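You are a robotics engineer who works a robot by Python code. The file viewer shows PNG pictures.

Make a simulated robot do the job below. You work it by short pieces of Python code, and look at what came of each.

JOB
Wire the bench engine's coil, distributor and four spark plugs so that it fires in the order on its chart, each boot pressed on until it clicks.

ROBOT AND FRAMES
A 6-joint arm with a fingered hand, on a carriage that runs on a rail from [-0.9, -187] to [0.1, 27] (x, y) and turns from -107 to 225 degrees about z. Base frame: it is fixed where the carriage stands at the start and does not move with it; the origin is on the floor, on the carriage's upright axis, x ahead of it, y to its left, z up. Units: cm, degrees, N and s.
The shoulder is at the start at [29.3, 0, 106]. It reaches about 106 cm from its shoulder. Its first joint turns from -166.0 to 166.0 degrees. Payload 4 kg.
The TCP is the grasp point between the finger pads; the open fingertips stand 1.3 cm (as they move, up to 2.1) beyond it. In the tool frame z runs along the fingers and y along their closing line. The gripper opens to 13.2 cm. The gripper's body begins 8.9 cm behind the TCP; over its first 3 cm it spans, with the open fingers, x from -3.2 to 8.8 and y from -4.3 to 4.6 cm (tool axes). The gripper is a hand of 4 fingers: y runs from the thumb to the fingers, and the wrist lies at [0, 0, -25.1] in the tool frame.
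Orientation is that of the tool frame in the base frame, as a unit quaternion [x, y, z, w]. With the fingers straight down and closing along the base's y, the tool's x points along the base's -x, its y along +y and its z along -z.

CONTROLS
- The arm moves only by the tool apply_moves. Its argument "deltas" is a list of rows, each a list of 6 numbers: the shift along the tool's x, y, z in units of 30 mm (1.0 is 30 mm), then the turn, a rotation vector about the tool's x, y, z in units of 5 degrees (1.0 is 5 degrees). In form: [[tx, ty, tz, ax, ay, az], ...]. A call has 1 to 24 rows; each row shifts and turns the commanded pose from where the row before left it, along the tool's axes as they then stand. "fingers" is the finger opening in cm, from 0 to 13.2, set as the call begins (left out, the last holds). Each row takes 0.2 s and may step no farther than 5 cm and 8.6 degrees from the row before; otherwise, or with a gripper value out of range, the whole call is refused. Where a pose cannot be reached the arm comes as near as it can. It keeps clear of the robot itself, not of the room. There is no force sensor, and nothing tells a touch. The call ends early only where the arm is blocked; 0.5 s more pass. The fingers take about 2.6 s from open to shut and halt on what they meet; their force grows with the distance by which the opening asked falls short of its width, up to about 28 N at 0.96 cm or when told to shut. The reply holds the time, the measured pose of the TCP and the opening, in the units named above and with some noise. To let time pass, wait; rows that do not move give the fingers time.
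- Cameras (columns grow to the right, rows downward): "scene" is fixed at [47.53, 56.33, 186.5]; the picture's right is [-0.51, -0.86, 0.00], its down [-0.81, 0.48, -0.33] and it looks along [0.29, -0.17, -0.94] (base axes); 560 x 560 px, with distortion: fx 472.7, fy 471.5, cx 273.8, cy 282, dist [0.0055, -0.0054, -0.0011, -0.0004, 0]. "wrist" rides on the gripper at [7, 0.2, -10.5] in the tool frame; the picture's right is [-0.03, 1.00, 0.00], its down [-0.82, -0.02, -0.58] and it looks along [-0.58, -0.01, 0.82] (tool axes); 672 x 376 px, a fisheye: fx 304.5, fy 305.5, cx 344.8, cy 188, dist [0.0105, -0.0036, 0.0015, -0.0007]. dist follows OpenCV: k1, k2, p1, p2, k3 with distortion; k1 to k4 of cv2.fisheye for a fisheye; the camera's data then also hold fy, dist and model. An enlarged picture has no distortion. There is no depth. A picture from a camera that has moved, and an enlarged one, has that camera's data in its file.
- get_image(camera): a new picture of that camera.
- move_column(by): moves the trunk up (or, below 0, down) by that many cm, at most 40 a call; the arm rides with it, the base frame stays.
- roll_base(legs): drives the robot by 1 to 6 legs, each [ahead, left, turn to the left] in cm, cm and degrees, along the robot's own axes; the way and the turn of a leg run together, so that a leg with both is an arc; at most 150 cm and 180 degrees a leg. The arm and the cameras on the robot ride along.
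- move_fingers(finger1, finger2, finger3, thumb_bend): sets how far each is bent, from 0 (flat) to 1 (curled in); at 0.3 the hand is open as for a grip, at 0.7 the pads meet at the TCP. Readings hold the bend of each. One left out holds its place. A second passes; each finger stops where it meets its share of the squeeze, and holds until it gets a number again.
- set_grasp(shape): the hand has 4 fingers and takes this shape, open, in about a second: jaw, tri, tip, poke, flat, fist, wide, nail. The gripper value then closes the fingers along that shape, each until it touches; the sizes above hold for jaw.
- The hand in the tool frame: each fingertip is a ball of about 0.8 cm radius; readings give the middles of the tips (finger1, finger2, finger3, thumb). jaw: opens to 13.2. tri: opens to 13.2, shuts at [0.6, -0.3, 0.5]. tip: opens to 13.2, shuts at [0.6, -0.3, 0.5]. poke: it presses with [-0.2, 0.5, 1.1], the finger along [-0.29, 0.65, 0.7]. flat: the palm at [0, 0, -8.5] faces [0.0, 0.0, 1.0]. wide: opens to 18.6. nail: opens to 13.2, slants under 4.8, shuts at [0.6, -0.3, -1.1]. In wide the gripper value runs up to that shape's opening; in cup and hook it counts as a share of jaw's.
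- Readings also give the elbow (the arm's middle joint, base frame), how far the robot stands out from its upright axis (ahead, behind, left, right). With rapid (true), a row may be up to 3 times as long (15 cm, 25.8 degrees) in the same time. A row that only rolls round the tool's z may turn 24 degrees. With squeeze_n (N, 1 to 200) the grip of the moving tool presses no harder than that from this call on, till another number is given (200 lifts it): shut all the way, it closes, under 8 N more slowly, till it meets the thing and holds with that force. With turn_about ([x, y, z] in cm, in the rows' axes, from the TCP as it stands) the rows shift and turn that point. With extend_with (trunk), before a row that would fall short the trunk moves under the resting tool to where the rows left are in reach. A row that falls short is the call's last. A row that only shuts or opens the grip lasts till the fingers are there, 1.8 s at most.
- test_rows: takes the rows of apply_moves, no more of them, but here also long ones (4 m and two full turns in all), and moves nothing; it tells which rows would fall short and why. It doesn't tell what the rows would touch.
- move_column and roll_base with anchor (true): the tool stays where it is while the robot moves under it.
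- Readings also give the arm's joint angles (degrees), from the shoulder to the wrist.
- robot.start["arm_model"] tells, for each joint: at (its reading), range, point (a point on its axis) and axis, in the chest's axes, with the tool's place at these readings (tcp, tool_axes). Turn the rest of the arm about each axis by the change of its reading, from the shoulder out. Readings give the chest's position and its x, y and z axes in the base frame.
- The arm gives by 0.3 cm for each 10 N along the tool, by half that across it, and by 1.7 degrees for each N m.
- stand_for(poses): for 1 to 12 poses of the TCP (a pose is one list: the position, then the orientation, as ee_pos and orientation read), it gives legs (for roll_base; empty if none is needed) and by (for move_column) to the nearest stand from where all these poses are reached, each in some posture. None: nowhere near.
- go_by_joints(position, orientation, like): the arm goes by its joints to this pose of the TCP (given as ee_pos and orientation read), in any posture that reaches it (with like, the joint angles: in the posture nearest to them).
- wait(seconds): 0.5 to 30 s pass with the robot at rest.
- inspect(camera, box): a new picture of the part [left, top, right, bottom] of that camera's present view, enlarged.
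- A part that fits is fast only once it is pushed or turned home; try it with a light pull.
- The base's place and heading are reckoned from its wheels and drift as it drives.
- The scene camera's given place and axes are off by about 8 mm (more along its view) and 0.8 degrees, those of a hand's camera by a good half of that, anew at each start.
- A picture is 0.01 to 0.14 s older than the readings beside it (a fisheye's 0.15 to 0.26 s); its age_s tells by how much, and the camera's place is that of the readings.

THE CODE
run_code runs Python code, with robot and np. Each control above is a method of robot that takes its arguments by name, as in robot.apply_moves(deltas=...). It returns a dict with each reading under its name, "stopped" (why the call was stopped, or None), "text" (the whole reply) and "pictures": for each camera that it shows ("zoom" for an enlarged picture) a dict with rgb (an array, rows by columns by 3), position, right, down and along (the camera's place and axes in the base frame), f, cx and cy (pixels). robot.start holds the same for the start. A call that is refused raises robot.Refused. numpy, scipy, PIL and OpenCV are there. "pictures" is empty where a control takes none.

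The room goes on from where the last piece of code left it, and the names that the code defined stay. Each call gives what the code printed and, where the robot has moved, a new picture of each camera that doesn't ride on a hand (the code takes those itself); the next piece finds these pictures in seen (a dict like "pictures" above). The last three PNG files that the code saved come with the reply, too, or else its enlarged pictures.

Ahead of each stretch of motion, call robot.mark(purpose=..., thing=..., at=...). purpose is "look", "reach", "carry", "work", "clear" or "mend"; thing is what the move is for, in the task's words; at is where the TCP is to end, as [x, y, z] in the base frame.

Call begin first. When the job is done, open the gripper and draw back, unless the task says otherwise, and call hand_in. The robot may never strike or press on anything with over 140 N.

Request:
begin()

```text
The code runs in /workdir/runs/start0.
t: 0.0
ee_pos: [52.67, 11.63, 115.07]
orientation: [-0.001, 1.0, 0.0, -0.001]
width: 13.19
shape: jaw
bend: [0.3, 0.3, 0.3, 0.3]
fingertips: [[1.8, 7.31, 0.45], [-1.8, 7.34, 0.51], [-1.84, -7.43, 0.51], [1.81, -7.29, 0.51]]
joint angles: [-26.5, -20.4, 0.0, 127.0, 0.0, 73.4, -63.5]
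elbow: [19.65, -4.87, 147.15]
trunk travel left (down, up): [-37.5, 25.3]
robot x, y, heading: [0.11, 0.33, 0.1]
stands out: [58.1, 30.0, 50.1, 210.0]
chest position: [29.24, 0.04, 105.99]
chest axes: [[1.0, 0.0, 0.0], [0.0, 1.0, 0.0], [0.0, 0.0, 1.0]]
at 0 s; pictures: scene
```

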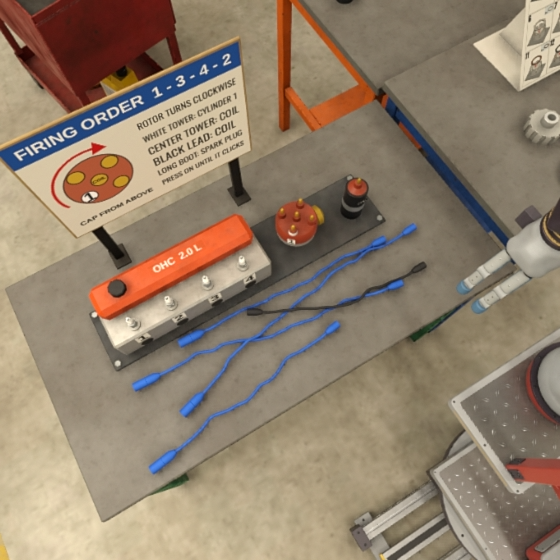

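```python
import json, pickle
from PIL import Image
print({k:v for k,v in robot.start.items() if k not in ('pictures','text')})
print({k:(v if k!='rgb' else v.shape) for k,v in robot.start['pictures']['scene'].items()})
def save(p,name):
    Image.fromarray(p['rgb']).save(name)
r=robot.inspect(camera='scene',box=[0,30,260,290]); save(r['pictures']['zoom'],'a.png')
print(r['text'])
r=robot.inspect(camera='scene',box=[255,160,395,300]); save(r['pictures']['zoom'],'b.png')
r=robot.get_image(camera='wrist'); save(r['pictures']['wrist'],'c.png')
print({k:(v if k!='rgb' else v.shape) for k,v in r['pictures']['wrist'].items()})
```

```text
{'stopped': None, 't': 0.0, 'ee_pos': [52.67, 11.63, 115.07], 'orientation': [-0.001, 1.0, 0.0, -0.001], 'width': 13.19, 'shape': 'jaw', 'bend': [0.3, 0.3, 0.3, 0.3], 'fingertips': [[1.8, 7.31, 0.45], [-1.8, 7.34, 0.51], [-1.84, -7.43, 0.51], [1.81, -7.29, 0.51]], 'joint angles': [-26.5, -20.4, 0.0, 127.0, 0.0, 73.4, -63.5], 'elbow': [19.65, -4.87, 147.15], 'trunk travel left (down, up)': [-37.5, 25.3], 'robot x, y, heading': [0.11, 0.33, 0.1], 'stands out': [58.1, 30.0, 50.1, 210.0], 'chest position': [29.24, 0.04, 105.99], 'chest axes': [[1.0, 0.0, 0.0], [0.0, 1.0, 0.0], [0.0, 0.0, 1.0]], 'arm_model': {'at': [-26.46, -20.43, 0.0, 127.0, -0.01, 73.43, -63.54], 'range': [[-164.0, 164.0], [-84.0, 118.0], [0.0, 0.0], [2.0, 147.0], [-164.0, 164.0], [-115.0, 115.0], [-172.0, 172.0]], 'point': [[0.0, 0.0, -16.25], [0.0, 0.0, 0.0], [-3.98, -1.98, 11.92], [-9.89, -4.92, 41.13], [1.46, 0.72, 41.54], [23.39, 11.65, 34.25], [23.4, 11.65, 27.25]], 'axis': [[0.0, 0.0, -1.0], [-0.4457, 0.8952, 0.0], [0.0, 0.0, 0.0], [-0.4457, 0.8952, 0.0], [0.858, 0.4272, -0.2851], [-0.4457, 0.8952, -0.0001], [0.0001, -0.0001, -1.0]], 'slides': [False, False, False, False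, False, False, False], 'tcp': [23.4, 11.64, 9.11], 'tool_axes': [[-1.0, -0.0001, -0.0001], [-0.0001, 1.0, -0.0001], [0.0001, -0.0001, -1.0]]}}
{'position': array([ 47.53,  56.33, 186.5 ]), 'right': array([-0.5085, -0.8611,  0.    ]), 'down': array([-0.8115,  0.4792, -0.3343]), 'along': array([ 0.2879, -0.17  , -0.9425]), 'f': 472.7, 'cx': 273.8, 'cy': 282.0, 'fy': 471.5, 'dist': array([ 0.0055, -0.0054, -0.0011, -0.0004,  0.    ]), 'model': 'radial', 'age_s': 0.111, 'rgb': (560, 560, 3)}
2.15 times; it has an f, cx and cy of its own
{'position': array([ 45.69,  11.73, 125.55]), 'right': array([ 0.0254,  0.9997, -0.0014]), 'down': array([ 0.8153, -0.02  ,  0.5788]), 'along': array([ 0.5785, -0.0157, -0.8156]), 'f': 304.5, 'cx': 344.8, 'cy': 188.0, 'fy': 305.5, 'dist': array([ 0.0105, -0.0036,  0.0015, -0.0007]), 'model': 'fisheye', 'age_s': 0.207, 'rgb': (376, 672, 3)}
at 0 s; pictures: a.png, b.png, c.png
```

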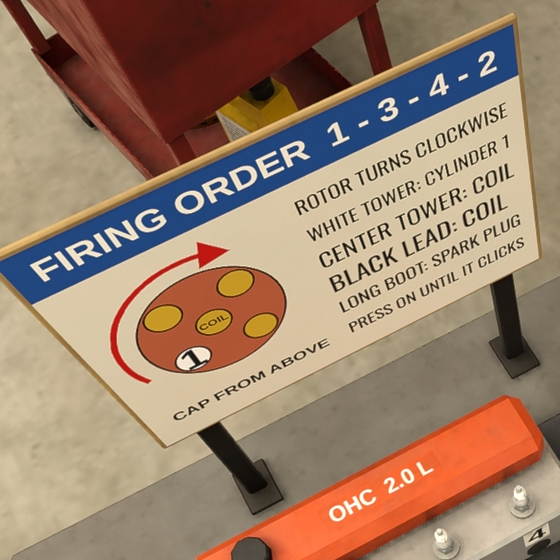

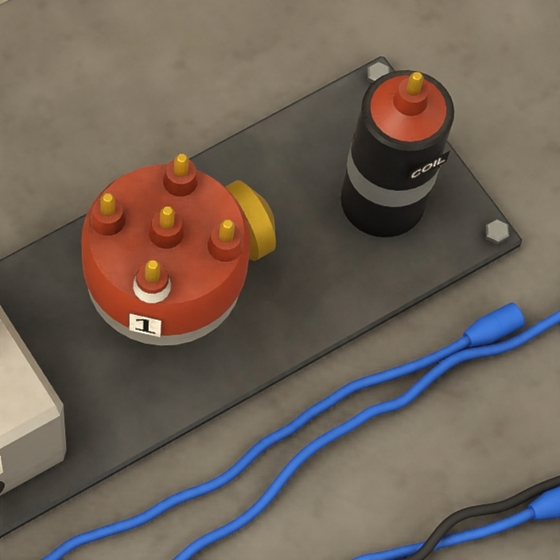

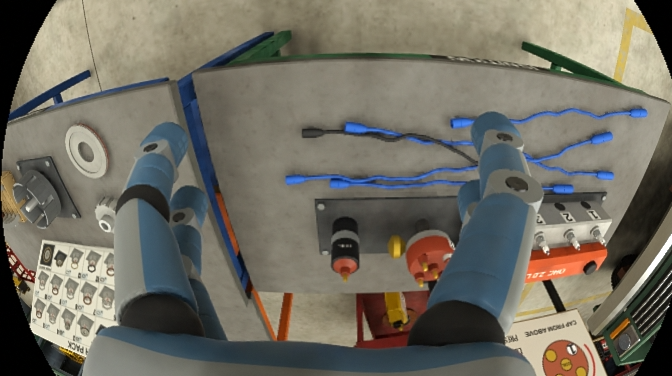

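```python
S0=robot.start['pictures']['scene']; W0=r['pictures']['wrist']
Z={}
for n,b in dict(a=[85,230,275,420],b=[120,300,300,480],c=[270,200,440,370]).items():
    r=robot.inspect(camera='scene',box=b); Z[n]=r['pictures']['zoom']; save(Z[n],n+'.png')
    print({k:(v if k!='rgb' else v.shape) for k,v in Z[n].items()})
```

```text
{'position': array([ 47.53,  56.33, 186.5 ]), 'right': array([-0.5085, -0.8611,  0.    ]), 'down': array([-0.8115,  0.4792, -0.3343]), 'along': array([ 0.2879, -0.17  , -0.9425]), 'f': 1389.5, 'cx': 555.3, 'cy': 153.1, 'age_s': 0.111, 'rgb': (560, 560, 3)}
{'position': array([ 47.53,  56.33, 186.5 ]), 'right': array([-0.5085, -0.8611,  0.    ]), 'down': array([-0.8115,  0.4792, -0.3343]), 'along': array([ 0.2879, -0.17  , -0.9425]), 'f': 1465.9, 'cx': 477.4, 'cy': -56.1, 'age_s': 0.111, 'rgb': (560, 560, 3)}
{'position': array([ 47.53,  56.33, 186.5 ]), 'right': array([-0.5085, -0.8611,  0.    ]), 'down': array([-0.8115,  0.4792, -0.3343]), 'along': array([ 0.2879, -0.17  , -0.9425]), 'f': 1552.7, 'cx': 13.1, 'cy': 269.8, 'age_s': 0.111, 'rgb': (560, 560, 3)}
at 0 s; pictures: a.png, b.png, c.png
```

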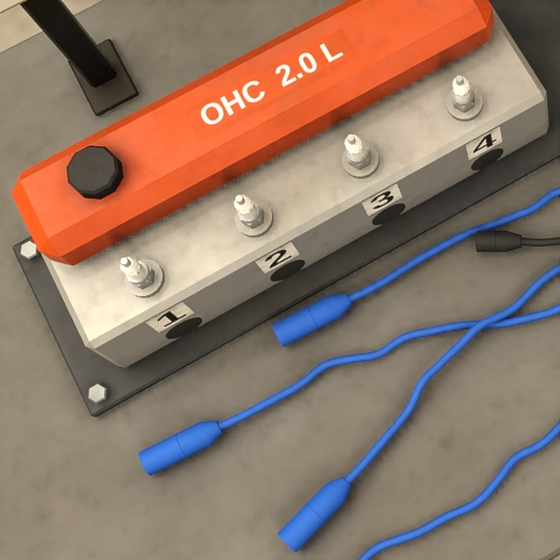

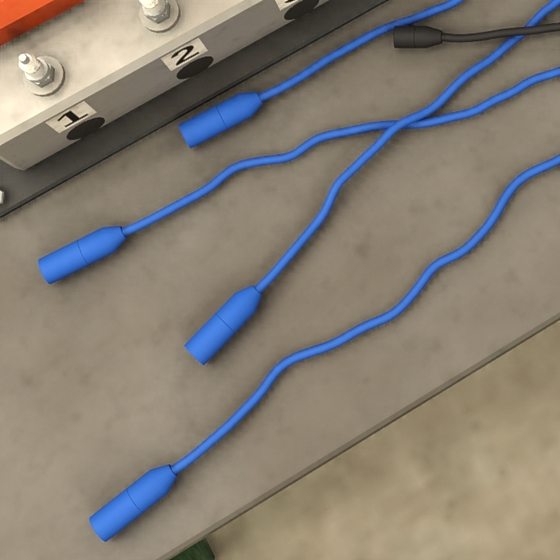

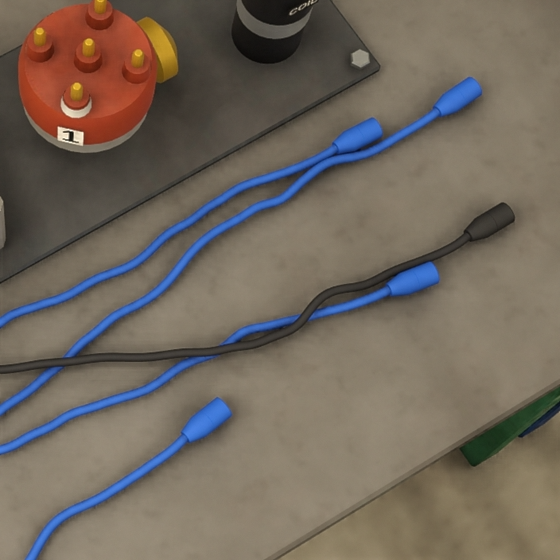

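```python
for n,b in dict(wa=[270,100,460,300],wb=[500,90,672,290],wc=[310,195,460,295]).items():
    r=robot.inspect(camera='wrist',box=b); Z[n]=r['pictures']['zoom']; save(Z[n],n+'.png')
    print({k:(v if k!='rgb' else v.shape) for k,v in Z[n].items()})
```

```text
{'position': array([ 45.69,  11.73, 125.55]), 'right': array([ 0.0254,  0.9997, -0.0014]), 'down': array([ 0.8153, -0.02  ,  0.5788]), 'along': array([ 0.5785, -0.0157, -0.8156]), 'f': 940.7, 'cx': 263.3, 'cy': 292.4, 'age_s': 0.207, 'rgb': (672, 672, 3)}
{'position': array([ 45.69,  11.73, 125.55]), 'right': array([ 0.0254,  0.9997, -0.0014]), 'down': array([ 0.8153, -0.02  ,  0.5788]), 'along': array([ 0.5785, -0.0157, -0.8156]), 'f': 482.4, 'cx': -268.9, 'cy': 329.3, 'age_s': 0.207, 'rgb': (672, 672, 3)}
{'position': array([ 45.69,  11.73, 125.55]), 'right': array([ 0.0254,  0.9997, -0.0014]), 'down': array([ 0.8153, -0.02  ,  0.5788]), 'along': array([ 0.5785, -0.0157, -0.8156]), 'f': 1257.6, 'cx': 150.4, 'cy': 79.9, 'age_s': 0.207, 'rgb': (672, 672, 3)}
at 0 s; pictures: wa.png, wb.png, wc.png
```

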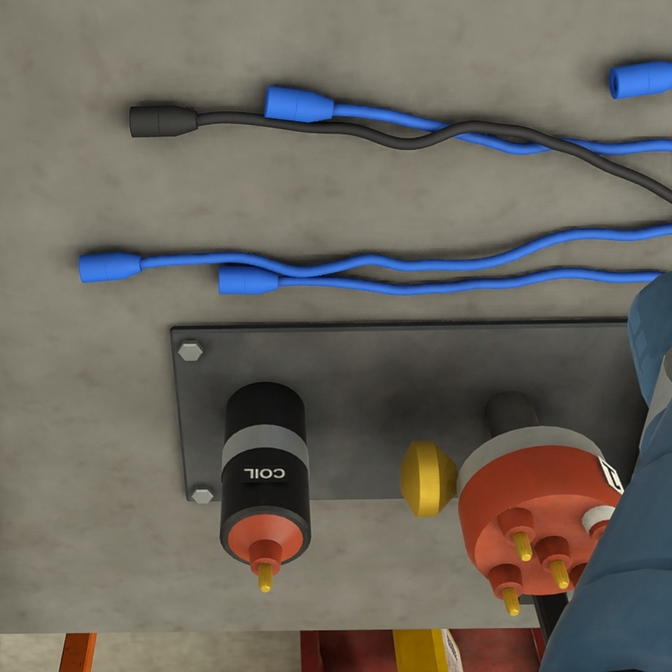

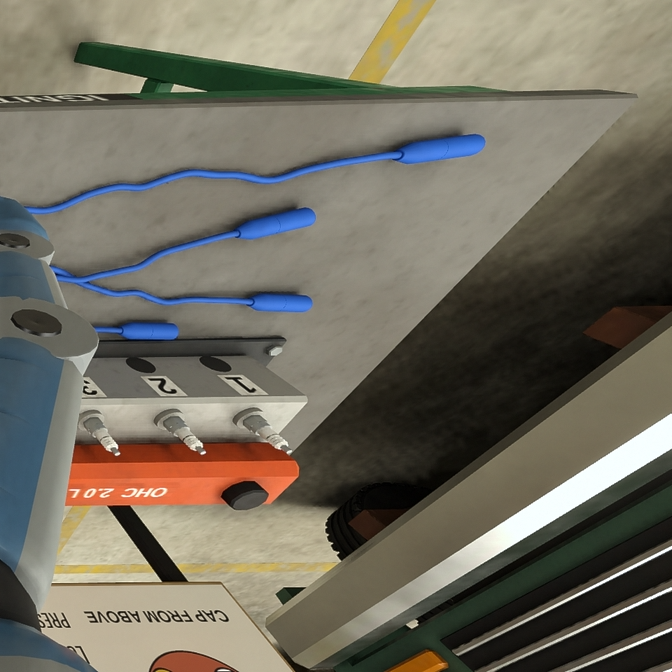

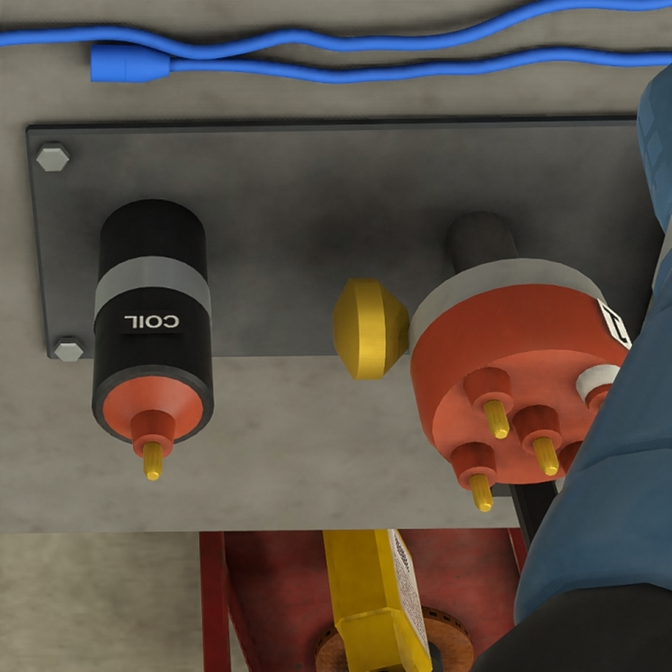

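```python
import cv2
from scipy.spatial.transform import Rotation as Rot
np.set_printoptions(precision=2,suppress=True,linewidth=160)
def camR(p): return np.stack([p['right'],p['down'],p['along']],1)
def ray(p,uv):
    u,v=uv
    K=np.array([[p['f'],0,p['cx']],[0,p.get('fy',p['f']),p['cy']],[0,0,1.]])
    pts=np.array([[[u,v]]],float)
    if p.get('model')=='fisheye': x,y=cv2.fisheye.undistortPoints(pts,K,np.array(p['dist'],float))[0,0]
    elif p.get('model')=='radial': x,y=cv2.undistortPoints(pts,K,np.array(p['dist'],float))[0,0]
    else: x,y=(u-p['cx'])/p['f'],(v-p['cy'])/p['f']
    d=camR(p)@np.array([x,y,1.]); return np.array(p['position'],float),d/np.linalg.norm(d)
def proj(p,X):
    X=np.atleast_2d(np.array(X,float)); c=(X-p['position'])@camR(p)
    K=np.array([[p['f'],0,p['cx']],[0,p.get('fy',p['f']),p['cy']],[0,0,1.]])
    if p.get('model')=='fisheye':
        r=np.hypot(c[:,0],c[:,1]); th=np.arctan2(r,c[:,2]); k=p['dist']
        td=th*(1+k[0]*th**2+k[1]*th**4+k[2]*th**6+k[3]*th**8); s=td/np.maximum(r,1e-9)
        return np.stack([K[0,0]*c[:,0]*s+K[0,2],K[1,1]*c[:,1]*s+K[1,2]],1)
    d=np.array(p['dist'],float) if p.get('model')=='radial' else np.zeros(5)
    return cv2.projectPoints(c.reshape(-1,1,3),np.zeros(3),np.zeros(3),K,d)[0].reshape(-1,2)
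def tri(*obs):
    A=np.zeros((3,3));b=np.zeros(3);rs=[ray(p,uv) for p,uv in obs]
    for o,d in rs:
        M=np.eye(3)-np.outer(d,d);A+=M;b+=M@o
    X=np.linalg.solve(A,b)
    return X,np.array([np.linalg.norm(np.cross(X-o,d)) for o,d in rs])
def onz(p,uv,z):
    o,d=ray(p,uv); return o+d*(z-o[2])/d[2]
Z['d']=robot.inspect(camera='scene',box=[255,160,395,300])['pictures']['zoom']
pairs={'coil':(('d',(416,76)),('wc',(153,475))),
'ctr':(('d',(167,210)),('wc',(548,470))),
'tR':(('d',(227,223)),('wc',(501,433))),
'tFar':(('d',(181,158)),('wc',(484,507))),
'bolt1':(('d',(497,230)),('wc',(52,156))),
'bolt2':(('d',(377,70)),('wc',(68,350))),
'corner':(('d',(521,240)),('wc',(27,127))),
'blk_end':(('c',(511,211)),('wa',(131,122))),
'blk_neck':(('c',(468,236)),('wa',(197,119))),
'b1_end':(('c',(478,86)),('wa',(80,268))),
'b1_neck':(('c',(437,113)),('wa',(141,263))),
'b2_end':(('c',(379,127)),('wa',(220,280))),
'b3_end':(('c',(436,273)),('wa',(266,102))),
'b4_end':(('c',(226,407)),('wa',(615,82))),
'p1':(('a',(125,262)),('wb',(289,451))),
'p2':(('a',(240,200)),('wb',(203,452))),
'p3':(('a',(352,139)),('wb',(116,453))),
'L4neck':(('b',(173,471)),('wb',(399,155))),
'Lxneck':(('b',(257,290)),('wb',(238,233))),
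'Lyneck':(('b',(124,231)),('wb',(251,301))),
'Lzneck':(('b',(261,97)),('wb',(121,330))),
'bolt3':(('a',(97,392)),('wb',(274,350))),
}
for k,v in pairs.items(): print(k,*tri(*[(Z[n],uv) for n,uv in v]))
```

```text
coil [87.14 10.71 94.12] [0.04 0.04]
ctr [87.6  26.69 93.49] [0.31 0.31]
tR [85.1  24.39 93.71] [0.24 0.24]
tFar [89.88 24.39 93.58] [0.25 0.25]
bolt1 [80.82  6.38 81.75] [0.01 0.01]
bolt2 [94.45  6.11 80.83] [0.1 0.1]
corner [79.63  5.28 81.2 ] [0.06 0.06]
blk_end [64.84  4.96 83.94] [0.2 0.2]
blk_neck [65.15  8.11 82.82] [0.33 0.33]
b1_end [74.01  0.92 83.08] [0.09 0.09]
b1_neck [74.06  4.3  82.41] [0.1 0.1]
b2_end [75.35  8.58 82.31] [0.11 0.11]
b3_end [64.2  11.6  82.75] [0.51 0.51]
b4_end [64.21 29.2  80.58] [0.78 0.78]
p1 [85.77 69.11 91.62] [0.88 0.88]
p2 [85.64 60.08 91.75] [0.81 0.81]
p3 [85.55 51.   91.85] [0.74 0.74]
L4neck [59.02 74.48 78.8 ] [1.2 1.2]
Lxneck [66.72 63.69 79.01] [1.03 1.03]
Lyneck [75.29 70.07 78.91] [0.94 0.94]
Lzneck [78.83 56.78 79.31] [0.83 0.83]
bolt3 [82.5  77.16 78.84] [0.97 0.97]
at 0 s; pictures: 011_zoom.png
```

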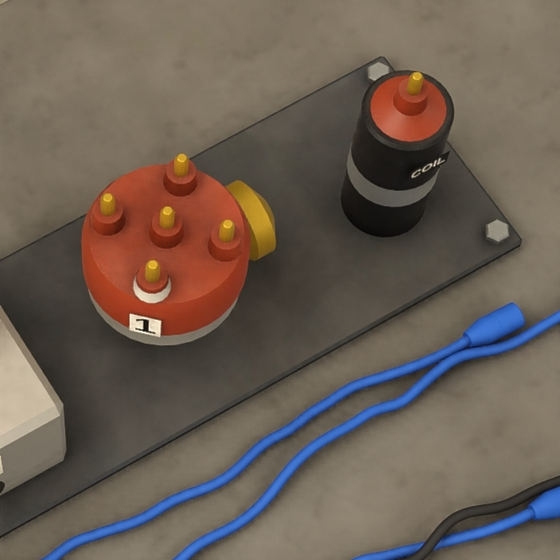

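```python
for n,b in dict(h=[440,195,560,315],e=[115,270,215,370],f=[270,185,335,250]).items():
    r=robot.inspect(camera='scene',box=b); Z[n]=r['pictures']['zoom']; save(Z[n],n+'.png')
for k,(n,uv) in dict(blk_end=('c',(511,211)),blk_neck=('c',(468,236)),C_end=('c',(478,86)),C_neck=('c',(437,113)),D_end=('c',(379,127)),D_neck=('c',(335,148)),B_end=('c',(436,273)),B_neck=('c',(388,289)),A_end=('c',(226,407)),A_neck=('c',(186,438)),
    blk2_end=('b',(395,37)),blk2_neck=('b',(442,37)),AL_end=('b',(98,530)),AL_neck=('b',(173,471)),CL_end=('b',(194,355)),CL_neck=('b',(257,290)),BL_end=('b',(44,271)),BL_neck=('b',(124,231)),DL_end=('b',(185,136)),DL_neck=('b',(261,97))).items():
    print(k,onz(Z[n],uv,80.5))
```

```text
blk_end [65.26  3.4  80.5 ]
blk_neck [65.28  7.29 80.5 ]
C_end [74.73 -0.55 80.5 ]
C_neck [74.48  3.43 80.5 ]
D_end [75.75  7.85 80.5 ]
D_neck [76.   11.66 80.5 ]
B_end [64.13 10.98 80.5 ]
B_neck [64.9  14.68 80.5 ]
A_end [63.5  29.53 80.5 ]
A_neck [63.06 33.16 80.5 ]
blk2_end [76.67 46.3  80.5 ]
blk2_neck [74.88 43.27 80.5 ]
AL_end [56.89 80.41 80.5 ]
AL_neck [57.67 74.4  80.5 ]
CL_end [63.76 69.72 80.5 ]
CL_neck [65.46 63.86 80.5 ]
BL_end [74.33 76.29 80.5 ]
BL_neck [73.98 70.15 80.5 ]
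DL_end [77.94 63.27 80.5 ]
DL_neck [77.7  57.11 80.5 ]
at 0 s; pictures: h.png, e.png, f.png
```

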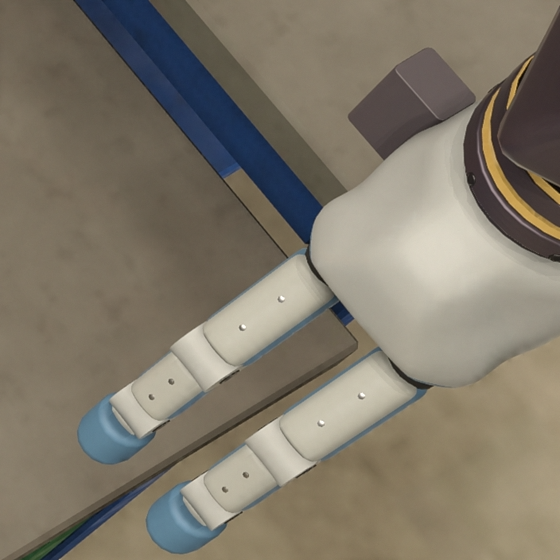

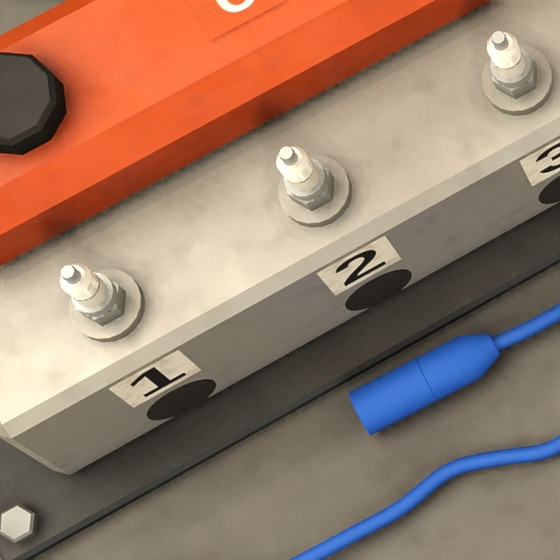

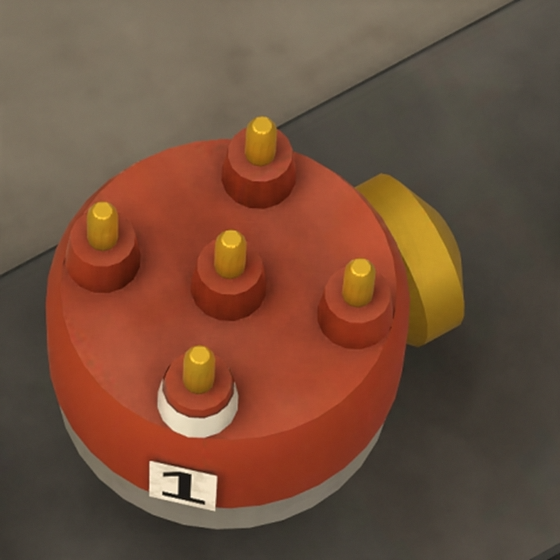

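```python
robot.mark(purpose='reach',thing='blue lead, long boot',at=[52.7,38,115])
r=robot.roll_base(legs=[[0,26,0]]); print(r['text'])
r=robot.set_grasp(shape='tip'); print(r['text'])
W1=robot.get_image(camera='wrist')['pictures']['wrist']; save(W1,'w.png')
```

```text
t: 2.0
ee_pos: [52.75, 37.65, 115.13]
orientation: [-0.003, 1.0, 0.0, 0.0]
width: 13.19
shape: jaw
bend: [0.3, 0.3, 0.3, 0.3]
fingertips: [[1.8, 7.31, 0.45], [-1.8, 7.34, 0.51], [-1.84, -7.43, 0.51], [1.81, -7.29, 0.51]]
joint angles: [-26.5, -20.4, 0.0, 127.0, 0.0, 73.4, -63.5]
elbow: [19.67, 21.01, 147.11]
trunk travel left (down, up): [-37.5, 25.3]
robot x, y, heading: [0.15, 26.15, 0.2]
stands out: [58.1, 30.0, 26.6, 235.8]
chest position: [29.56, 25.93, 106.07]
chest axes: [[1.0, 0.0042, 0.0], [-0.0042, 1.0, 0.0], [0.0, 0.0, 1.0]]
t: 2.9
ee_pos: [52.71, 37.64, 115.1]
orientation: [-0.002, 1.0, 0.0, 0.0]
width: 13.19
shape: tip
bend: [0.3, 0.3, 0.3, 0.3]
fingertips: [[1.8, 7.31, 0.45], [-1.8, 7.34, 0.51], [-1.84, -7.43, 0.51], [1.81, -7.29, 0.51]]
joint angles: [-26.5, -20.4, 0.0, 127.0, 0.0, 73.4, -63.5]
elbow: [19.58, 20.93, 147.16]
trunk travel left (down, up): [-37.5, 25.3]
robot x, y, heading: [0.18, 25.68, 0.3]
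stands out: [58.1, 30.0, 26.6, 235.9]
chest position: [29.43, 25.89, 105.89]
chest axes: [[1.0, 0.0042, 0.0], [-0.0042, 1.0, 0.0], [0.0, 0.0, 1.0]]
at 3 s; pictures: scene, w.png
```

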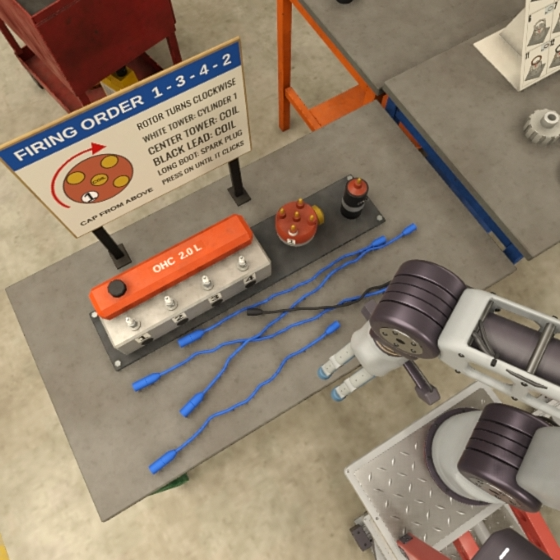

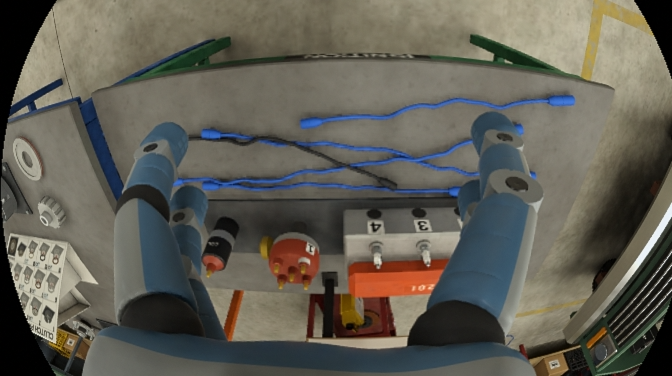

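```python
for n,b in dict(w1a=[195,195,335,305],w1b=[335,190,455,290],w1c=[190,105,410,215]).items():
    r=robot.inspect(camera='wrist',box=b); Z[n]=r['pictures']['zoom']; save(Z[n],n+'.png')
    print({k:(v if k!='rgb' else v.shape) for k,v in Z[n].items()})
print(r.keys())
```

```text
{'position': array([ 45.76,  37.84, 125.72]), 'right': array([ 0.02,  1.  , -0.  ]), 'down': array([ 0.82, -0.02,  0.58]), 'along': array([ 0.58, -0.01, -0.82]), 'f': 1261.8, 'cx': 712.4, 'cy': 44.1, 'age_s': 0.216, 'rgb': (672, 672, 3)}
{'position': array([ 45.76,  37.84, 125.72]), 'right': array([ 0.02,  1.  , -0.  ]), 'down': array([ 0.82, -0.02,  0.58]), 'along': array([ 0.58, -0.01, -0.82]), 'f': 1575.0, 'cx': 52.6, 'cy': 44.9, 'age_s': 0.216, 'rgb': (672, 672, 3)}
{'position': array([ 45.76,  37.84, 125.72]), 'right': array([ 0.02,  1.  , -0.  ]), 'down': array([ 0.82, -0.02,  0.58]), 'along': array([ 0.58, -0.01, -0.82]), 'f': 846.4, 'cx': 483.1, 'cy': 424.0, 'age_s': 0.216, 'rgb': (672, 672, 3)}
dict_keys(['stopped', 'text', '2.78 times; it has an f, cx and cy of its own', 'pictures'])
at 3 s; pictures: w1a.png, w1b.png, w1c.png
```

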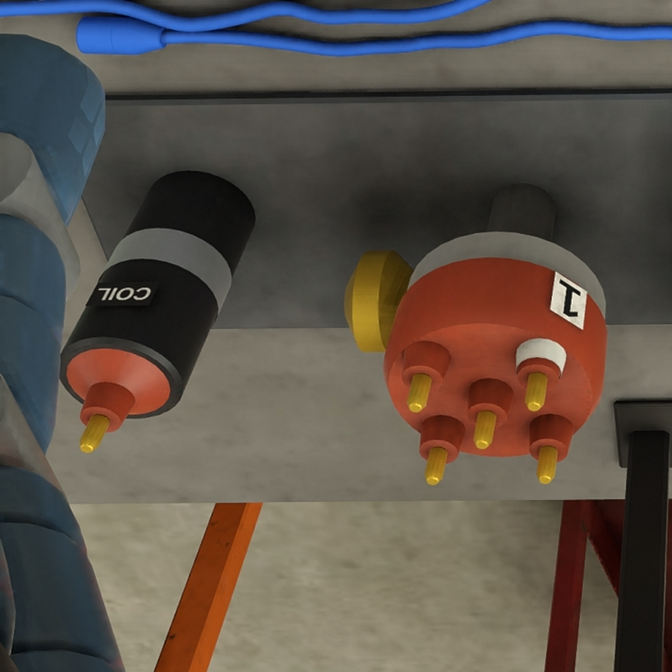

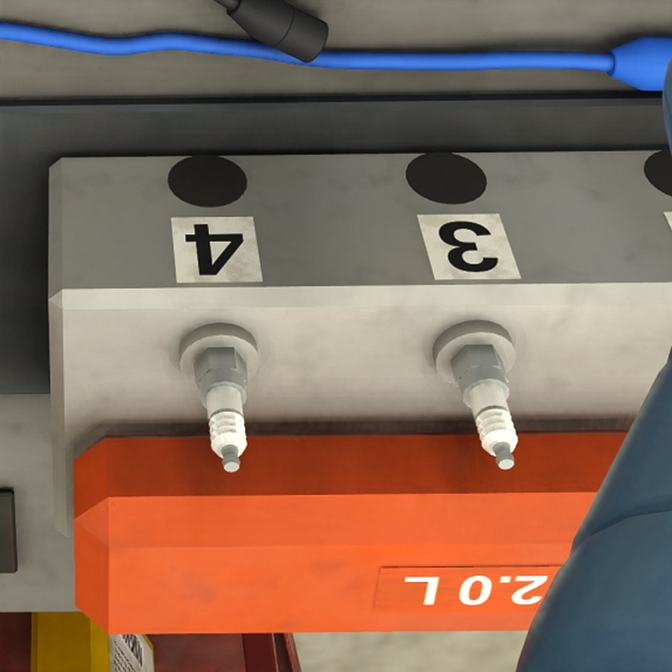

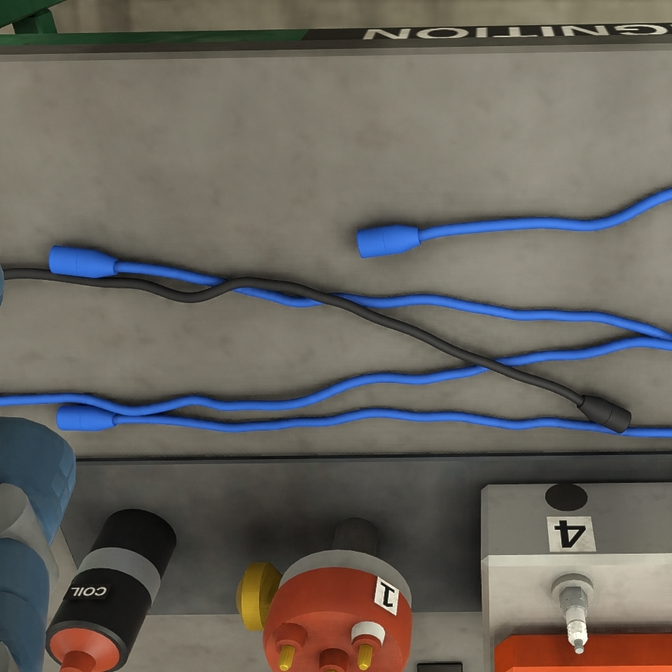

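```python
ps=[robot.get_image(camera='wrist') for i in range(6)]
print(ps[0]['text'], ps[0].keys())
np.set_printoptions(precision=4)
for p in ps:
    p=p['pictures']['wrist']; print(p['position'],p['right'],p['along'])
np.set_printoptions(precision=2)
obs={'coil':[('d',(416,76)),('wc',(153,475)),('w1a',(87,448))],
'ctr':[('f',(231,237)),('wc',(548,470)),('w1a',(482,444))],
't2':[('f',(360,266)),('wc',(501,433)),('w1a',(416,407))],
't4':[('f',(262,124)),('wc',(484,507)),('w1a',(433,480))],
't3':[('f',(103,210)),('w1a',(546,479))],
't1':[('f',(199,354)),('w1a',(535,406))],
'p1':[('e',(69,272)),('wb',(289,451))],
'p2':[('e',(286,153)),('wb',(203,452))],
'p3':[('e',(499,38)),('wb',(116,453)),('w1b',(505,463))],
'p4':[('a',(459,79)),('w1b',(231,465))],
'B_end':[('c',(436,273)),('wa',(266,102)),('w1c',(51,260))],
'B_neck':[('c',(388,289)),('wa',(333,109)),('w1c',(117,267))],
'D_end':[('c',(379,127)),('wa',(220,280)),('w1c',(59,417))],
'D_neck':[('c',(335,148)),('wa',(278,281)),('w1c',(116,418))],
'A_end':[('c',(226,407)),('wa',(615,82)),('w1c',(359,244))],
'A_neck':[('c',(186,438)),('w1c',(420,235))],
'DL_neck':[('b',(261,97)),('wb',(121,330)),('w1b',(614,63))],
}
for k,v in obs.items():
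    w=[(Z[n],uv) for n,uv in v if n[0]=='w']
    print(k,*tri(*[(Z[n],uv) for n,uv in v]), tri(*w) if len(w)>1 else '')
```

```text
taken dict_keys(['stopped', 'text', 'taken', 'pictures'])
[ 45.76  37.84 125.72] [ 0.0212  0.9998 -0.0002] [ 0.5768 -0.0124 -0.8168]
[ 45.76  37.84 125.72] [ 0.0212  0.9998 -0.0002] [ 0.5768 -0.0124 -0.8168]
[ 45.76  37.84 125.72] [ 0.0212  0.9998 -0.0002] [ 0.5768 -0.0124 -0.8168]
[ 45.76  37.84 125.72] [ 0.0212  0.9998 -0.0002] [ 0.5768 -0.0124 -0.8168]
[ 45.76  37.84 125.72] [ 0.0212  0.9998 -0.0002] [ 0.5768 -0.0124 -0.8168]
[ 45.76  37.84 125.72] [ 0.0212  0.9998 -0.0002] [ 0.5768 -0.0124 -0.8168]
coil [87.71 10.93 93.57] [0.61 0.21 0.77] (array([89.53, 10.68, 92.28]), array([0.01, 0.01]))
ctr [87.85 27.02 93.4 ] [0.45 0.49 0.67] (array([89.87, 27.21, 92.07]), array([0.02, 0.02]))
t2 [85.39 24.73 93.52] [0.46 0.44 0.69] (array([87.26, 24.86, 92.22]), array([0.02, 0.02]))
t4 [90.16 24.69 93.45] [0.42 0.43 0.66] (array([92.17, 24.81, 92.16]), array([0.01, 0.01]))
t3 [89.22 29.92 94.43] [0.31 0.31] 
t1 [84.43 29.99 94.65] [0.31 0.31] 
p1 [85.81 69.11 91.62] [0.85 0.85] 
p2 [85.74 60.12 91.72] [0.76 0.76] 
p3 [85.64 51.14 92.15] [0.77 0.72 0.44] (array([87.57, 51.98, 90.96]), array([0.04, 0.04]))
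p4 [84.41 42.59 93.53] [0.08 0.08] 
B_end [65.03 11.68 80.83] [1.1  0.58 1.09] (array([66.63, 11.29, 78.27]), array([0.02, 0.02]))
B_neck [65.79 15.14 80.31] [1.02 0.55 1.05] (array([67.35, 14.93, 77.81]), array([0.01, 0.01]))
D_end [76.24  8.64 80.7 ] [0.88 0.36 1.01] (array([78.11,  8.21, 78.33]), array([0.07, 0.07]))
D_neck [76.69 12.1  80.21] [0.82 0.47 1.  ] (array([78.7 , 11.74, 77.72]), array([0.07, 0.07]))
A_end [64.58 29.62 80.28] [1.04 0.76 0.88] (array([66.08, 29.95, 78.02]), array([0., 0.]))
A_neck [62.25 34.36 86.02] [0.01 0.01] 
DL_neck [78.89 56.88 79.74] [0.96 0.82 0.57] (array([80.92, 58.21, 77.7 ]), array([0.02, 0.02]))
at 3 s; pictures: none, as the robot has not moved
```

```python
AM=robot.start['arm_model']
JI=[0,1,3,4,5,6]
A_at=np.array(AM['at']);A_pt=np.array(AM['point']);A_ax=np.array(AM['axis']);A_rg=np.array(AM['range'])
def fk(q,chest,cyaw=0.24,full=False):
    R=np.eye(3);t=np.zeros(3);pts=[];axs=[]
    for i in JI:
        a=A_ax[i]/np.linalg.norm(A_ax[i]);p=A_pt[i]
        pts.append(R@p+t);axs.append(R@a)
        Ri=Rot.from_rotvec(a*np.radians(q[i]-A_at[i])).as_matrix()
        t=t+R@(p-Ri@p);R=R@Ri
    C=Rot.from_euler('z',cyaw,degrees=True).as_matrix()
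    P=C@(R@np.array(AM['tcp'])+t)+chest; RR=C@R@np.array(AM['tool_axes']).T
    if full: return P,RR,np.array(pts)@C.T+chest,np.array(axs)@C.T
    return P,RR
def ik(P,R,q0,chest,cyaw=0.24,it=60):
    q=np.array(q0,float)
    for k in range(it):
        p,r,pts,axs=fk(q,chest,cyaw,True)
        e=np.r_[P-p,20*Rot.from_matrix(R@r.T).as_rotvec()]
        if np.linalg.norm(e)<1e-3:break
        J=np.array([np.r_[np.cross(a,p-c),20*a] for a,c in zip(axs,pts)]).T
        dq=np.degrees(np.linalg.solve(J.T@J+0.05*np.eye(6),J.T@e))
        dq*=min(1,15/np.abs(dq).max()); q[JI]+=dq
    return q,np.linalg.norm(e)
def unit(v): v=np.array(v,float);return v/np.linalg.norm(v)
def hv(az): return np.array([np.cos(np.radians(az)),np.sin(np.radians(az)),0.])
UP=np.array([0,0,1.])
def R_pick(maz,al):
    m=hv(maz);a=np.radians(al); z=-UP*np.cos(a)+m*np.sin(a); x=UP*np.sin(a)+m*np.cos(a)
    return np.stack([x,np.cross(z,x),z],1)
def R_ins(az,al):   # hand points towards az, leaning away from it
    h=hv(az);b=np.radians(90-al); z=h*np.sin(b)-UP*np.cos(b); x=-h*np.cos(b)-UP*np.sin(b)
    return np.stack([x,np.cross(z,x),z],1)
PIN=np.array([-1.8,0,0.9])
def interp(poses,n=12):
    out=[]
    for (p0,R0),(p1,R1) in zip(poses[:-1],poses[1:]):
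        rv=Rot.from_matrix(R0.T@R1).as_rotvec()
        for s in np.linspace(0,1,n+1)[1:]: out.append((p0+(p1-p0)*s,R0@Rot.from_rotvec(rv*s).as_matrix()))
    return out
def simpath(poses,q0,chest,n=12,cyaw=0.24,show=True):
    q=np.array(q0,float);qs=[]
    for P,R in interp(poses,n):
        q,e=ik(P,R,q,chest,cyaw);qs.append(q.copy())
    qs=np.array(qs)
    if show:
        for i in range(n-1,len(qs),n): print('  ',qs[i][JI].round(0))
        print('  min',qs.min(0)[JI].round(0),'max',qs.max(0)[JI].round(0),'maxstep',np.abs(np.diff(np.vstack([q0,qs]),axis=0)).max().round(1))
    return qs
q0=np.array([-26.5,-20.4,0,127,0,73.4,-63.5]);chest=np.array([29.45,25.9,106.])
cur=fk(q0,chest);print(cur)
def TP(p,R): return (np.array(p,float)-R@PIN,R)
for ch in ([29.45,25.9,106.],[29.45,25.9,86.],[29.45,10,96.],[29.45,0,96.]):
  for al in (60,):
    ch=np.array(ch);print(ch,al)
    Rp=R_pick(-90,al)
    c=fk(q0,ch)
    simpath([c,TP([67.5,5,90],Rp),TP([67.5,5,78],Rp),TP([67.5,5,90],Rp),TP([75,12,100],R_ins(60,al)),TP([89.9,27.2,94],R_ins(45,al)),TP([89.9,27.2,94],R_ins(0,al))],q0,ch)
```

```text
(array([ 52.81,  37.67, 115.1 ]), array([[-1., -0.,  0.],
       [-0.,  1.,  0.],
       [-0.,  0., -1.]]))
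[ 29.45  25.9  106.  ] 60
   [  -1.   31.  135.  -81.   61. -105.]
   [ -1.  50. 132. -90.  60. -88.]
   [  -1.   31.  135.  -81.   61. -105.]
   [  35.   18.  116.   38.   55. -209.]
   [  10.   28.  111.   50.   33. -186.]
   [ -1.  23. 120.  -7.   7. -82.]
  min [ -22.  -17.  111.  -90.    7. -209.] max [ 35.  50. 135.  53.  74. -74.] maxstep 25.1
[29.45 25.9  86.  ] 60
   [  -1.    6.  128.  -67.   70. -140.]
   [  -1.   20.  134.  -75.   64. -119.]
   [  -1.    6.  128.  -67.   70. -140.]
   [  35.    7.   98.   30.   79. -192.]
   [  10.   15.   97.   31.   54. -160.]
   [ -1.   8. 106.  -1.  36. -87.]
  min [ -22.  -17.   97.  -75.   36. -192.] max [ 35.  20. 134.  32.  84. -74.] maxstep 10.3
[29.45 10.   96.  ] 60
   [ -23.   20.  128.  -55.   76. -120.]
   [ -23.   36.  129.  -60.   67. -105.]
   [ -23.   20.  128.  -55.   76. -120.]
   [  16.    2.  120.   36.   56. -186.]
   [  -8.   19.  107.   33.   34. -152.]
   [-20.  18. 110. -23.  26. -51.]
  min [ -25.  -16.  107.  -60.   22. -186.] max [ 16.  36. 130.  37.  81. -51.] maxstep 10.1
[29.45  0.   96.  ] 60
   [ -35.   25.  120.  -46.   83. -119.]
   [ -35.   39.  121.  -48.   73. -107.]
   [ -35.   25.  120.  -46.   83. -119.]
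   [   1.    0.  122.   36.   48. -173.]
   [ -18.   22.  103.   26.   31. -136.]
   [-30.  23. 102. -28.  32. -38.]
  min [ -35.  -16.  102.  -48.   25. -173.] max [  1.  39. 125.  36.  84. -38.] maxstep 10.9
at 3 s; pictures: none, as the robot has not moved
```

```python
VIEWS={}
ST={}
def upd(r):
    for k in ('ee_pos','orientation','joint angles','chest position','fingertips','bend','width','t'):
        if k in r: ST[k]=np.array(r[k],float)
    ST['P']=ST['ee_pos'];ST['R']=Rot.from_quat(ST['orientation']).as_matrix()
    if r.get('stopped'): print('STOPPED',r['stopped'])
    return r
def brief():
    print('t',ST['t'],'tcp',ST['P'],'pinch',ST['P']+ST['R']@PIN,'q',ST['joint angles'][JI],'bend',ST['bend'],'w',ST['width']); print(' tips',ST['fingertips'].tolist())
def zoom(name,box,cam='wrist',sv=True):
    p=robot.inspect(camera=cam,box=[int(round(x)) for x in box])['pictures']['zoom'];Z[name]=p
    if sv: save(p,name+'.png')
    return p
def shot(name,cam='wrist',sv=True):
    p=robot.get_image(camera=cam)['pictures'][cam];Z[name]=p
    if sv: save(p,name+'.png')
    return p
Z['w0']=W0;Z['w1']=W1;Z['s0']=S0
robot.mark(purpose='reach',thing='black lead, right boot',at=[67.5,6.5,79.5])
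r=upd(robot.move_column(by=-18)); print(r['text'])
shot('w2')
```

```text
t: 5.6
ee_pos: [52.7, 37.7, 97.23]
orientation: [-0.002, 1.0, 0.0, 0.0]
width: 13.19
shape: tip
bend: [0.3, 0.3, 0.3, 0.3]
fingertips: [[1.8, 7.31, 0.45], [-1.8, 7.34, 0.51], [-1.84, -7.43, 0.51], [1.81, -7.29, 0.51]]
joint angles: [-29.3, -24.0, 0.0, 129.4, 0.0, 74.5, -60.7]
elbow: [20.43, 19.35, 128.47]
trunk travel left (down, up): [-19.5, 43.3]
robot x, y, heading: [0.18, 25.68, 0.3]
stands out: [58.1, 30.0, 26.6, 235.9]
chest position: [32.18, 25.98, 88.2]
chest axes: [[1.0, 0.0042, 0.0], [-0.0042, 1.0, 0.0], [0.0, 0.0, 1.0]]
at 6 s; pictures: scene, w2.png
```

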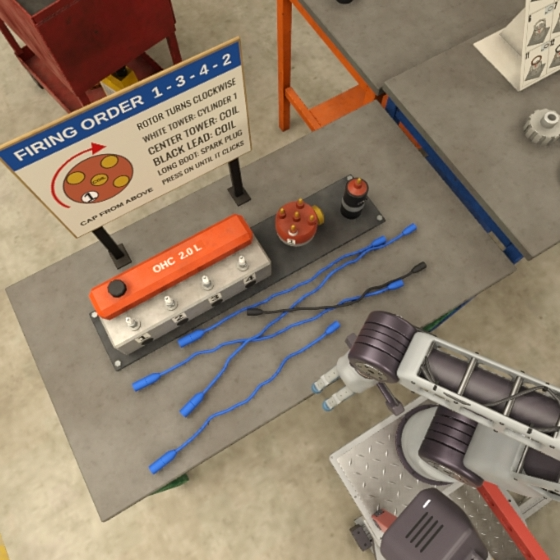

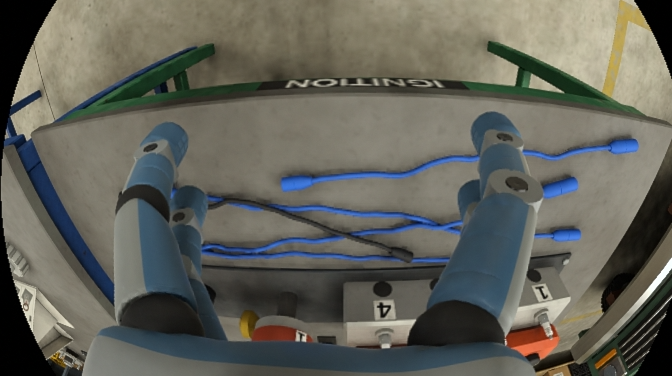

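```python
import time
def tiles(name,boxes=None):
    if boxes is None: boxes=[[x,y,x+188,y+188] for y in (0,188) for x in (70,250,430)]
    VIEWS[name]=[zoom('_t',b,sv=False) for b in boxes]
t0=time.time();tiles('w2');print(time.time()-t0)
VIEWS['w1']=[Z['w1a'],Z['w1b'],Z['w1c']];VIEWS['w0']=[Z['wa'],Z['wb'],Z['wc']]
zoom('w2a',[265,160,465,360]);zoom('w2b',[480,125,650,345])
def plan(wps,start=None,ref=PIN,step=3.0,rot=7.0,blend=True):
    """wps: list of (point of ref, R); returns list of tcp poses"""
    P0,R0=start if start is not None else (ST['P'],ST['R'])
    pts=[(P0+R0@ref,R0)]+[(np.array(p,float),R) for p,R in wps]
    dense=[pts[0]];s=[0.]
    for (p0,Ra),(p1,Rb) in zip(pts[:-1],pts[1:]):
        rv=Rot.from_matrix(Ra.T@Rb).as_rotvec()
        c=max(np.linalg.norm(p1-p0)/step,np.degrees(np.linalg.norm(rv))/rot,1e-3)
        n=max(2,int(c*8))
        for u in np.linspace(0,1,n+1)[1:]:
            dense.append((p0+(p1-p0)*u,Ra@Rot.from_rotvec(rv*u).as_matrix()));s.append(s[-1]+c/n)
    s=np.array(s);Pp=np.array([d[0] for d in dense]);Q=Rot.from_matrix([d[1] for d in dense]).as_quat()
    for i in range(1,len(Q)):
        if Q[i]@Q[i-1]<0:Q[i]*=-1
    N=max(1,int(np.ceil(s[-1]-1e-6)));out=[]
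    for u in np.linspace(0,s[-1],N+1)[1:]:
        w=min(0.8,u,s[-1]-u) if blend else 0
        us=u+np.linspace(-w,w,7)
        p=np.array([np.interp(us,s,Pp[:,k]).mean() for k in range(3)]);q=np.array([np.interp(us,s,Q[:,k]).mean() for k in range(4)])
        R=Rot.from_quat(q).as_matrix();out.append((p-R@ref,R))
    return out
def torows(poses,start=None):
    P,R=start if start is not None else (ST['P'],ST['R']);rows=[]
    for p,r in poses:
        rows.append(list(R.T@(p-P)/3)+list(np.degrees(Rot.from_matrix(R.T@r).as_rotvec())/5));P,R=p,r
    return [[float(x) for x in r] for r in rows]
def check(poses):
    q=ST['joint angles'].copy();qs=[q.copy()];es=[]
    for P,R in poses:
        q,e=ik(P,R,q,ST['chest position']);qs.append(q.copy());es.append(e)
    qs=np.array(qs)
    print('rows',len(poses),'end',qs[-1][JI].round(0),'min',qs.min(0)[JI].round(0),'max',qs.max(0)[JI].round(0),'maxstep',np.abs(np.diff(qs,axis=0)).max().round(1),'err',round(max(es),3))
    return bool((qs[:,JI]>A_rg[JI,0]+1).all() and (qs[:,JI]<A_rg[JI,1]-1).all() and max(es)<0.1)
def run(poses,**kw):
    assert check(poses),'joint limits'
    rows=torows(poses);n=int(np.ceil(len(rows)/24));k=int(np.ceil(len(rows)/n))
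    for i in range(0,len(rows),k):
        r=upd(robot.apply_moves(deltas=rows[i:i+k],**kw));kw={}
        if r.get('stopped'):print(r['text']);break
    P,R=poses[-1];print('pos err',ST['P']-P,'rot err',np.degrees(Rot.from_matrix(ST['R']@R.T).as_rotvec()));brief()
    return r
AL=58
pp=plan([([67.3,8,90],R_pick(-90,AL))]);check(pp)
print(robot.test_rows(deltas=torows(pp))['text'])
```

```text
11.176362991333008
rows 15 end [  -5.    4.  133.  -64.   70. -136.] min [ -29.  -24.  125.  -64.   70. -136.] max [ -5.   4. 133.   0.  83. -61.] maxstep 8.6 err 0.001
every row is in reach
fingertips at the last pose, as now bent (base frame): [[60.0, 6.3, 93.1], [60.0, 8.2, 90.1], [74.8, 8.2, 90.1], [74.8, 6.3, 93.1]]
at 6 s; pictures: scene, w2a.png, w2b.png
```

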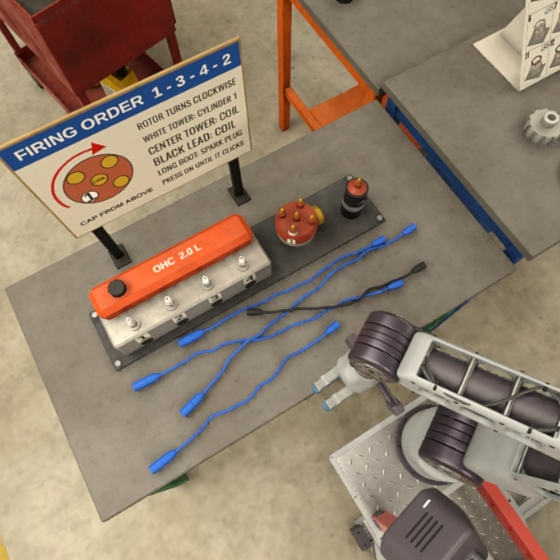

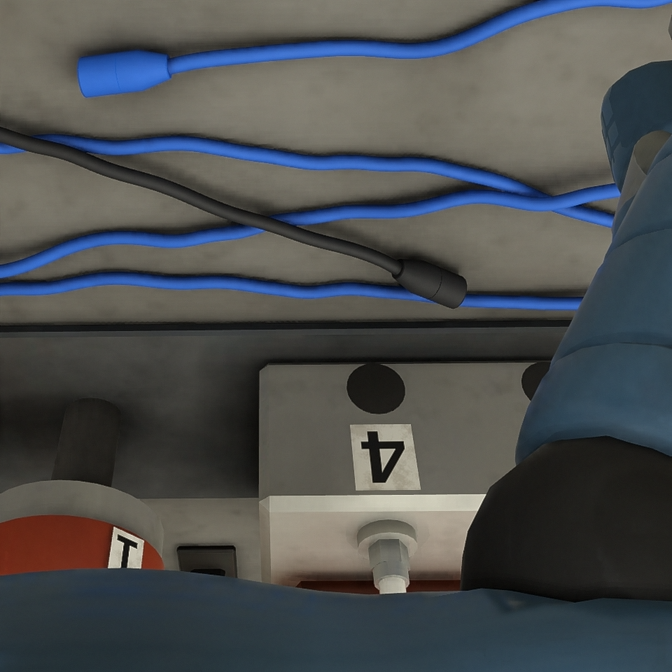

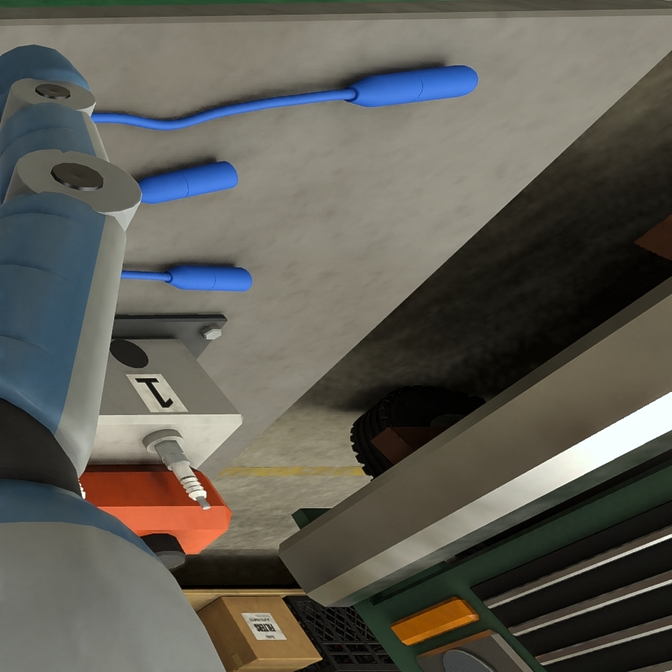

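```python
r=run(pp,fingers=4.0); print(r['text'])
shot('w3'); 
```

```text
rows 15 end [  -5.    4.  133.  -64.   70. -136.] min [ -29.  -24.  125.  -64.   70. -136.] max [ -5.   4. 133.   0.  83. -61.] maxstep 8.6 err 0.001
pos err [-0.11 -0.11 -0.19] rot err [-0.13  0.07 -0.04]
t 9.7 tcp [67.19  7.7  91.81] pinch [67.19  7.89 89.81] q [  -4.6    4.   133.3  -63.9   70.2 -136. ] bend [0.58 0.58 0.58 0.58] w 3.98
 tips [[1.8, 2.86, 0.42], [-1.81, 2.81, 0.59], [-1.75, -2.79, 0.56], [1.74, -2.84, 0.52]]
t: 9.7
ee_pos: [67.19, 7.7, 91.81]
orientation: [0.618, -0.618, 0.343, 0.344]
width: 3.98
shape: tip
bend: [0.58, 0.58, 0.58, 0.58]
fingertips: [[1.8, 2.86, 0.42], [-1.81, 2.81, 0.59], [-1.75, -2.79, 0.56], [1.74, -2.84, 0.52]]
joint angles: [-4.6, 4.0, 0.0, 133.3, -63.9, 70.2, -136.0]
elbow: [38.85, 26.54, 130.35]
joints allow a turn about the tool's z of: [300.0, -30.0]
trunk travel left (down, up): [-19.5, 43.3]
robot x, y, heading: [0.18, 25.67, 0.3]
stands out: [73.7, 30.0, 26.6, 235.9]
chest position: [32.18, 25.98, 88.2]
chest axes: [[1.0, 0.0042, 0.0], [-0.0042, 1.0, 0.0], [0.0, 0.0, 1.0]]
at 10 s; pictures: scene, w3.png
```

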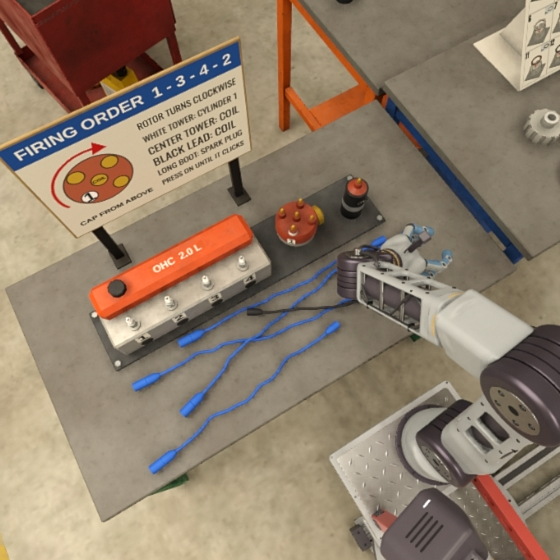

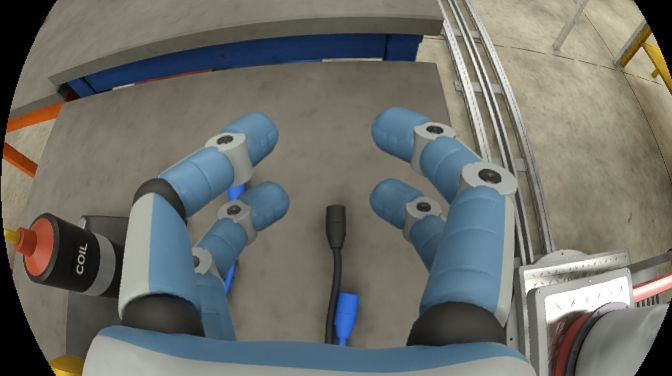

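```python
tiles('w3',[[0,160,190,350],[250,160,440,350],[190,20,400,200],[420,0,610,190]])
zoom('w3a',[130,80,530,330]); zoom('s3',[385,205,465,285],'scene')
def tool_ray(p,uv):
    o,d=ray(p,uv);return ST['R'].T@(o-ST['P']),ST['R'].T@d
for n,uv in dict(f1dip=(435,129),f1pip=(489,175),thdip=(226,140),thpip=(152,188),f1base=(455,320),thbase=(160,315)).items():
    o,d=tool_ray(Z['w3'],uv);print(n,o+d*(2.7-o[0])/d[0])
for n,uv in dict(f2dip=(423,207),f3dip=(234,210),f3pip=(197,259)).items():
    o,d=tool_ray(Z['w3'],uv);print(n,o+d*(-0.9-o[0])/d[0])
print(proj(Z['w3'],ST['P']+ST['fingertips']@ST['R'].T))
```

```text
f1dip [ 2.7   3.18 -0.67]
f1pip [ 2.7   4.01 -3.72]
thdip [ 2.7  -4.3  -1.06]
thpip [ 2.7  -5.83 -3.96]
f1base [ 2.7   1.74 -8.01]
thbase [ 2.7  -3.43 -8.04]
f2dip [-0.9   3.16 -0.61]
f3dip [-0.9  -5.   -0.56]
f3pip [-0.9  -5.72 -3.48]
[[417.97 138.1 ]
 [408.17 206.29]
 [288.92 208.42]
 [276.68 141.75]]
at 10 s; pictures: w3a.png, s3.png
```

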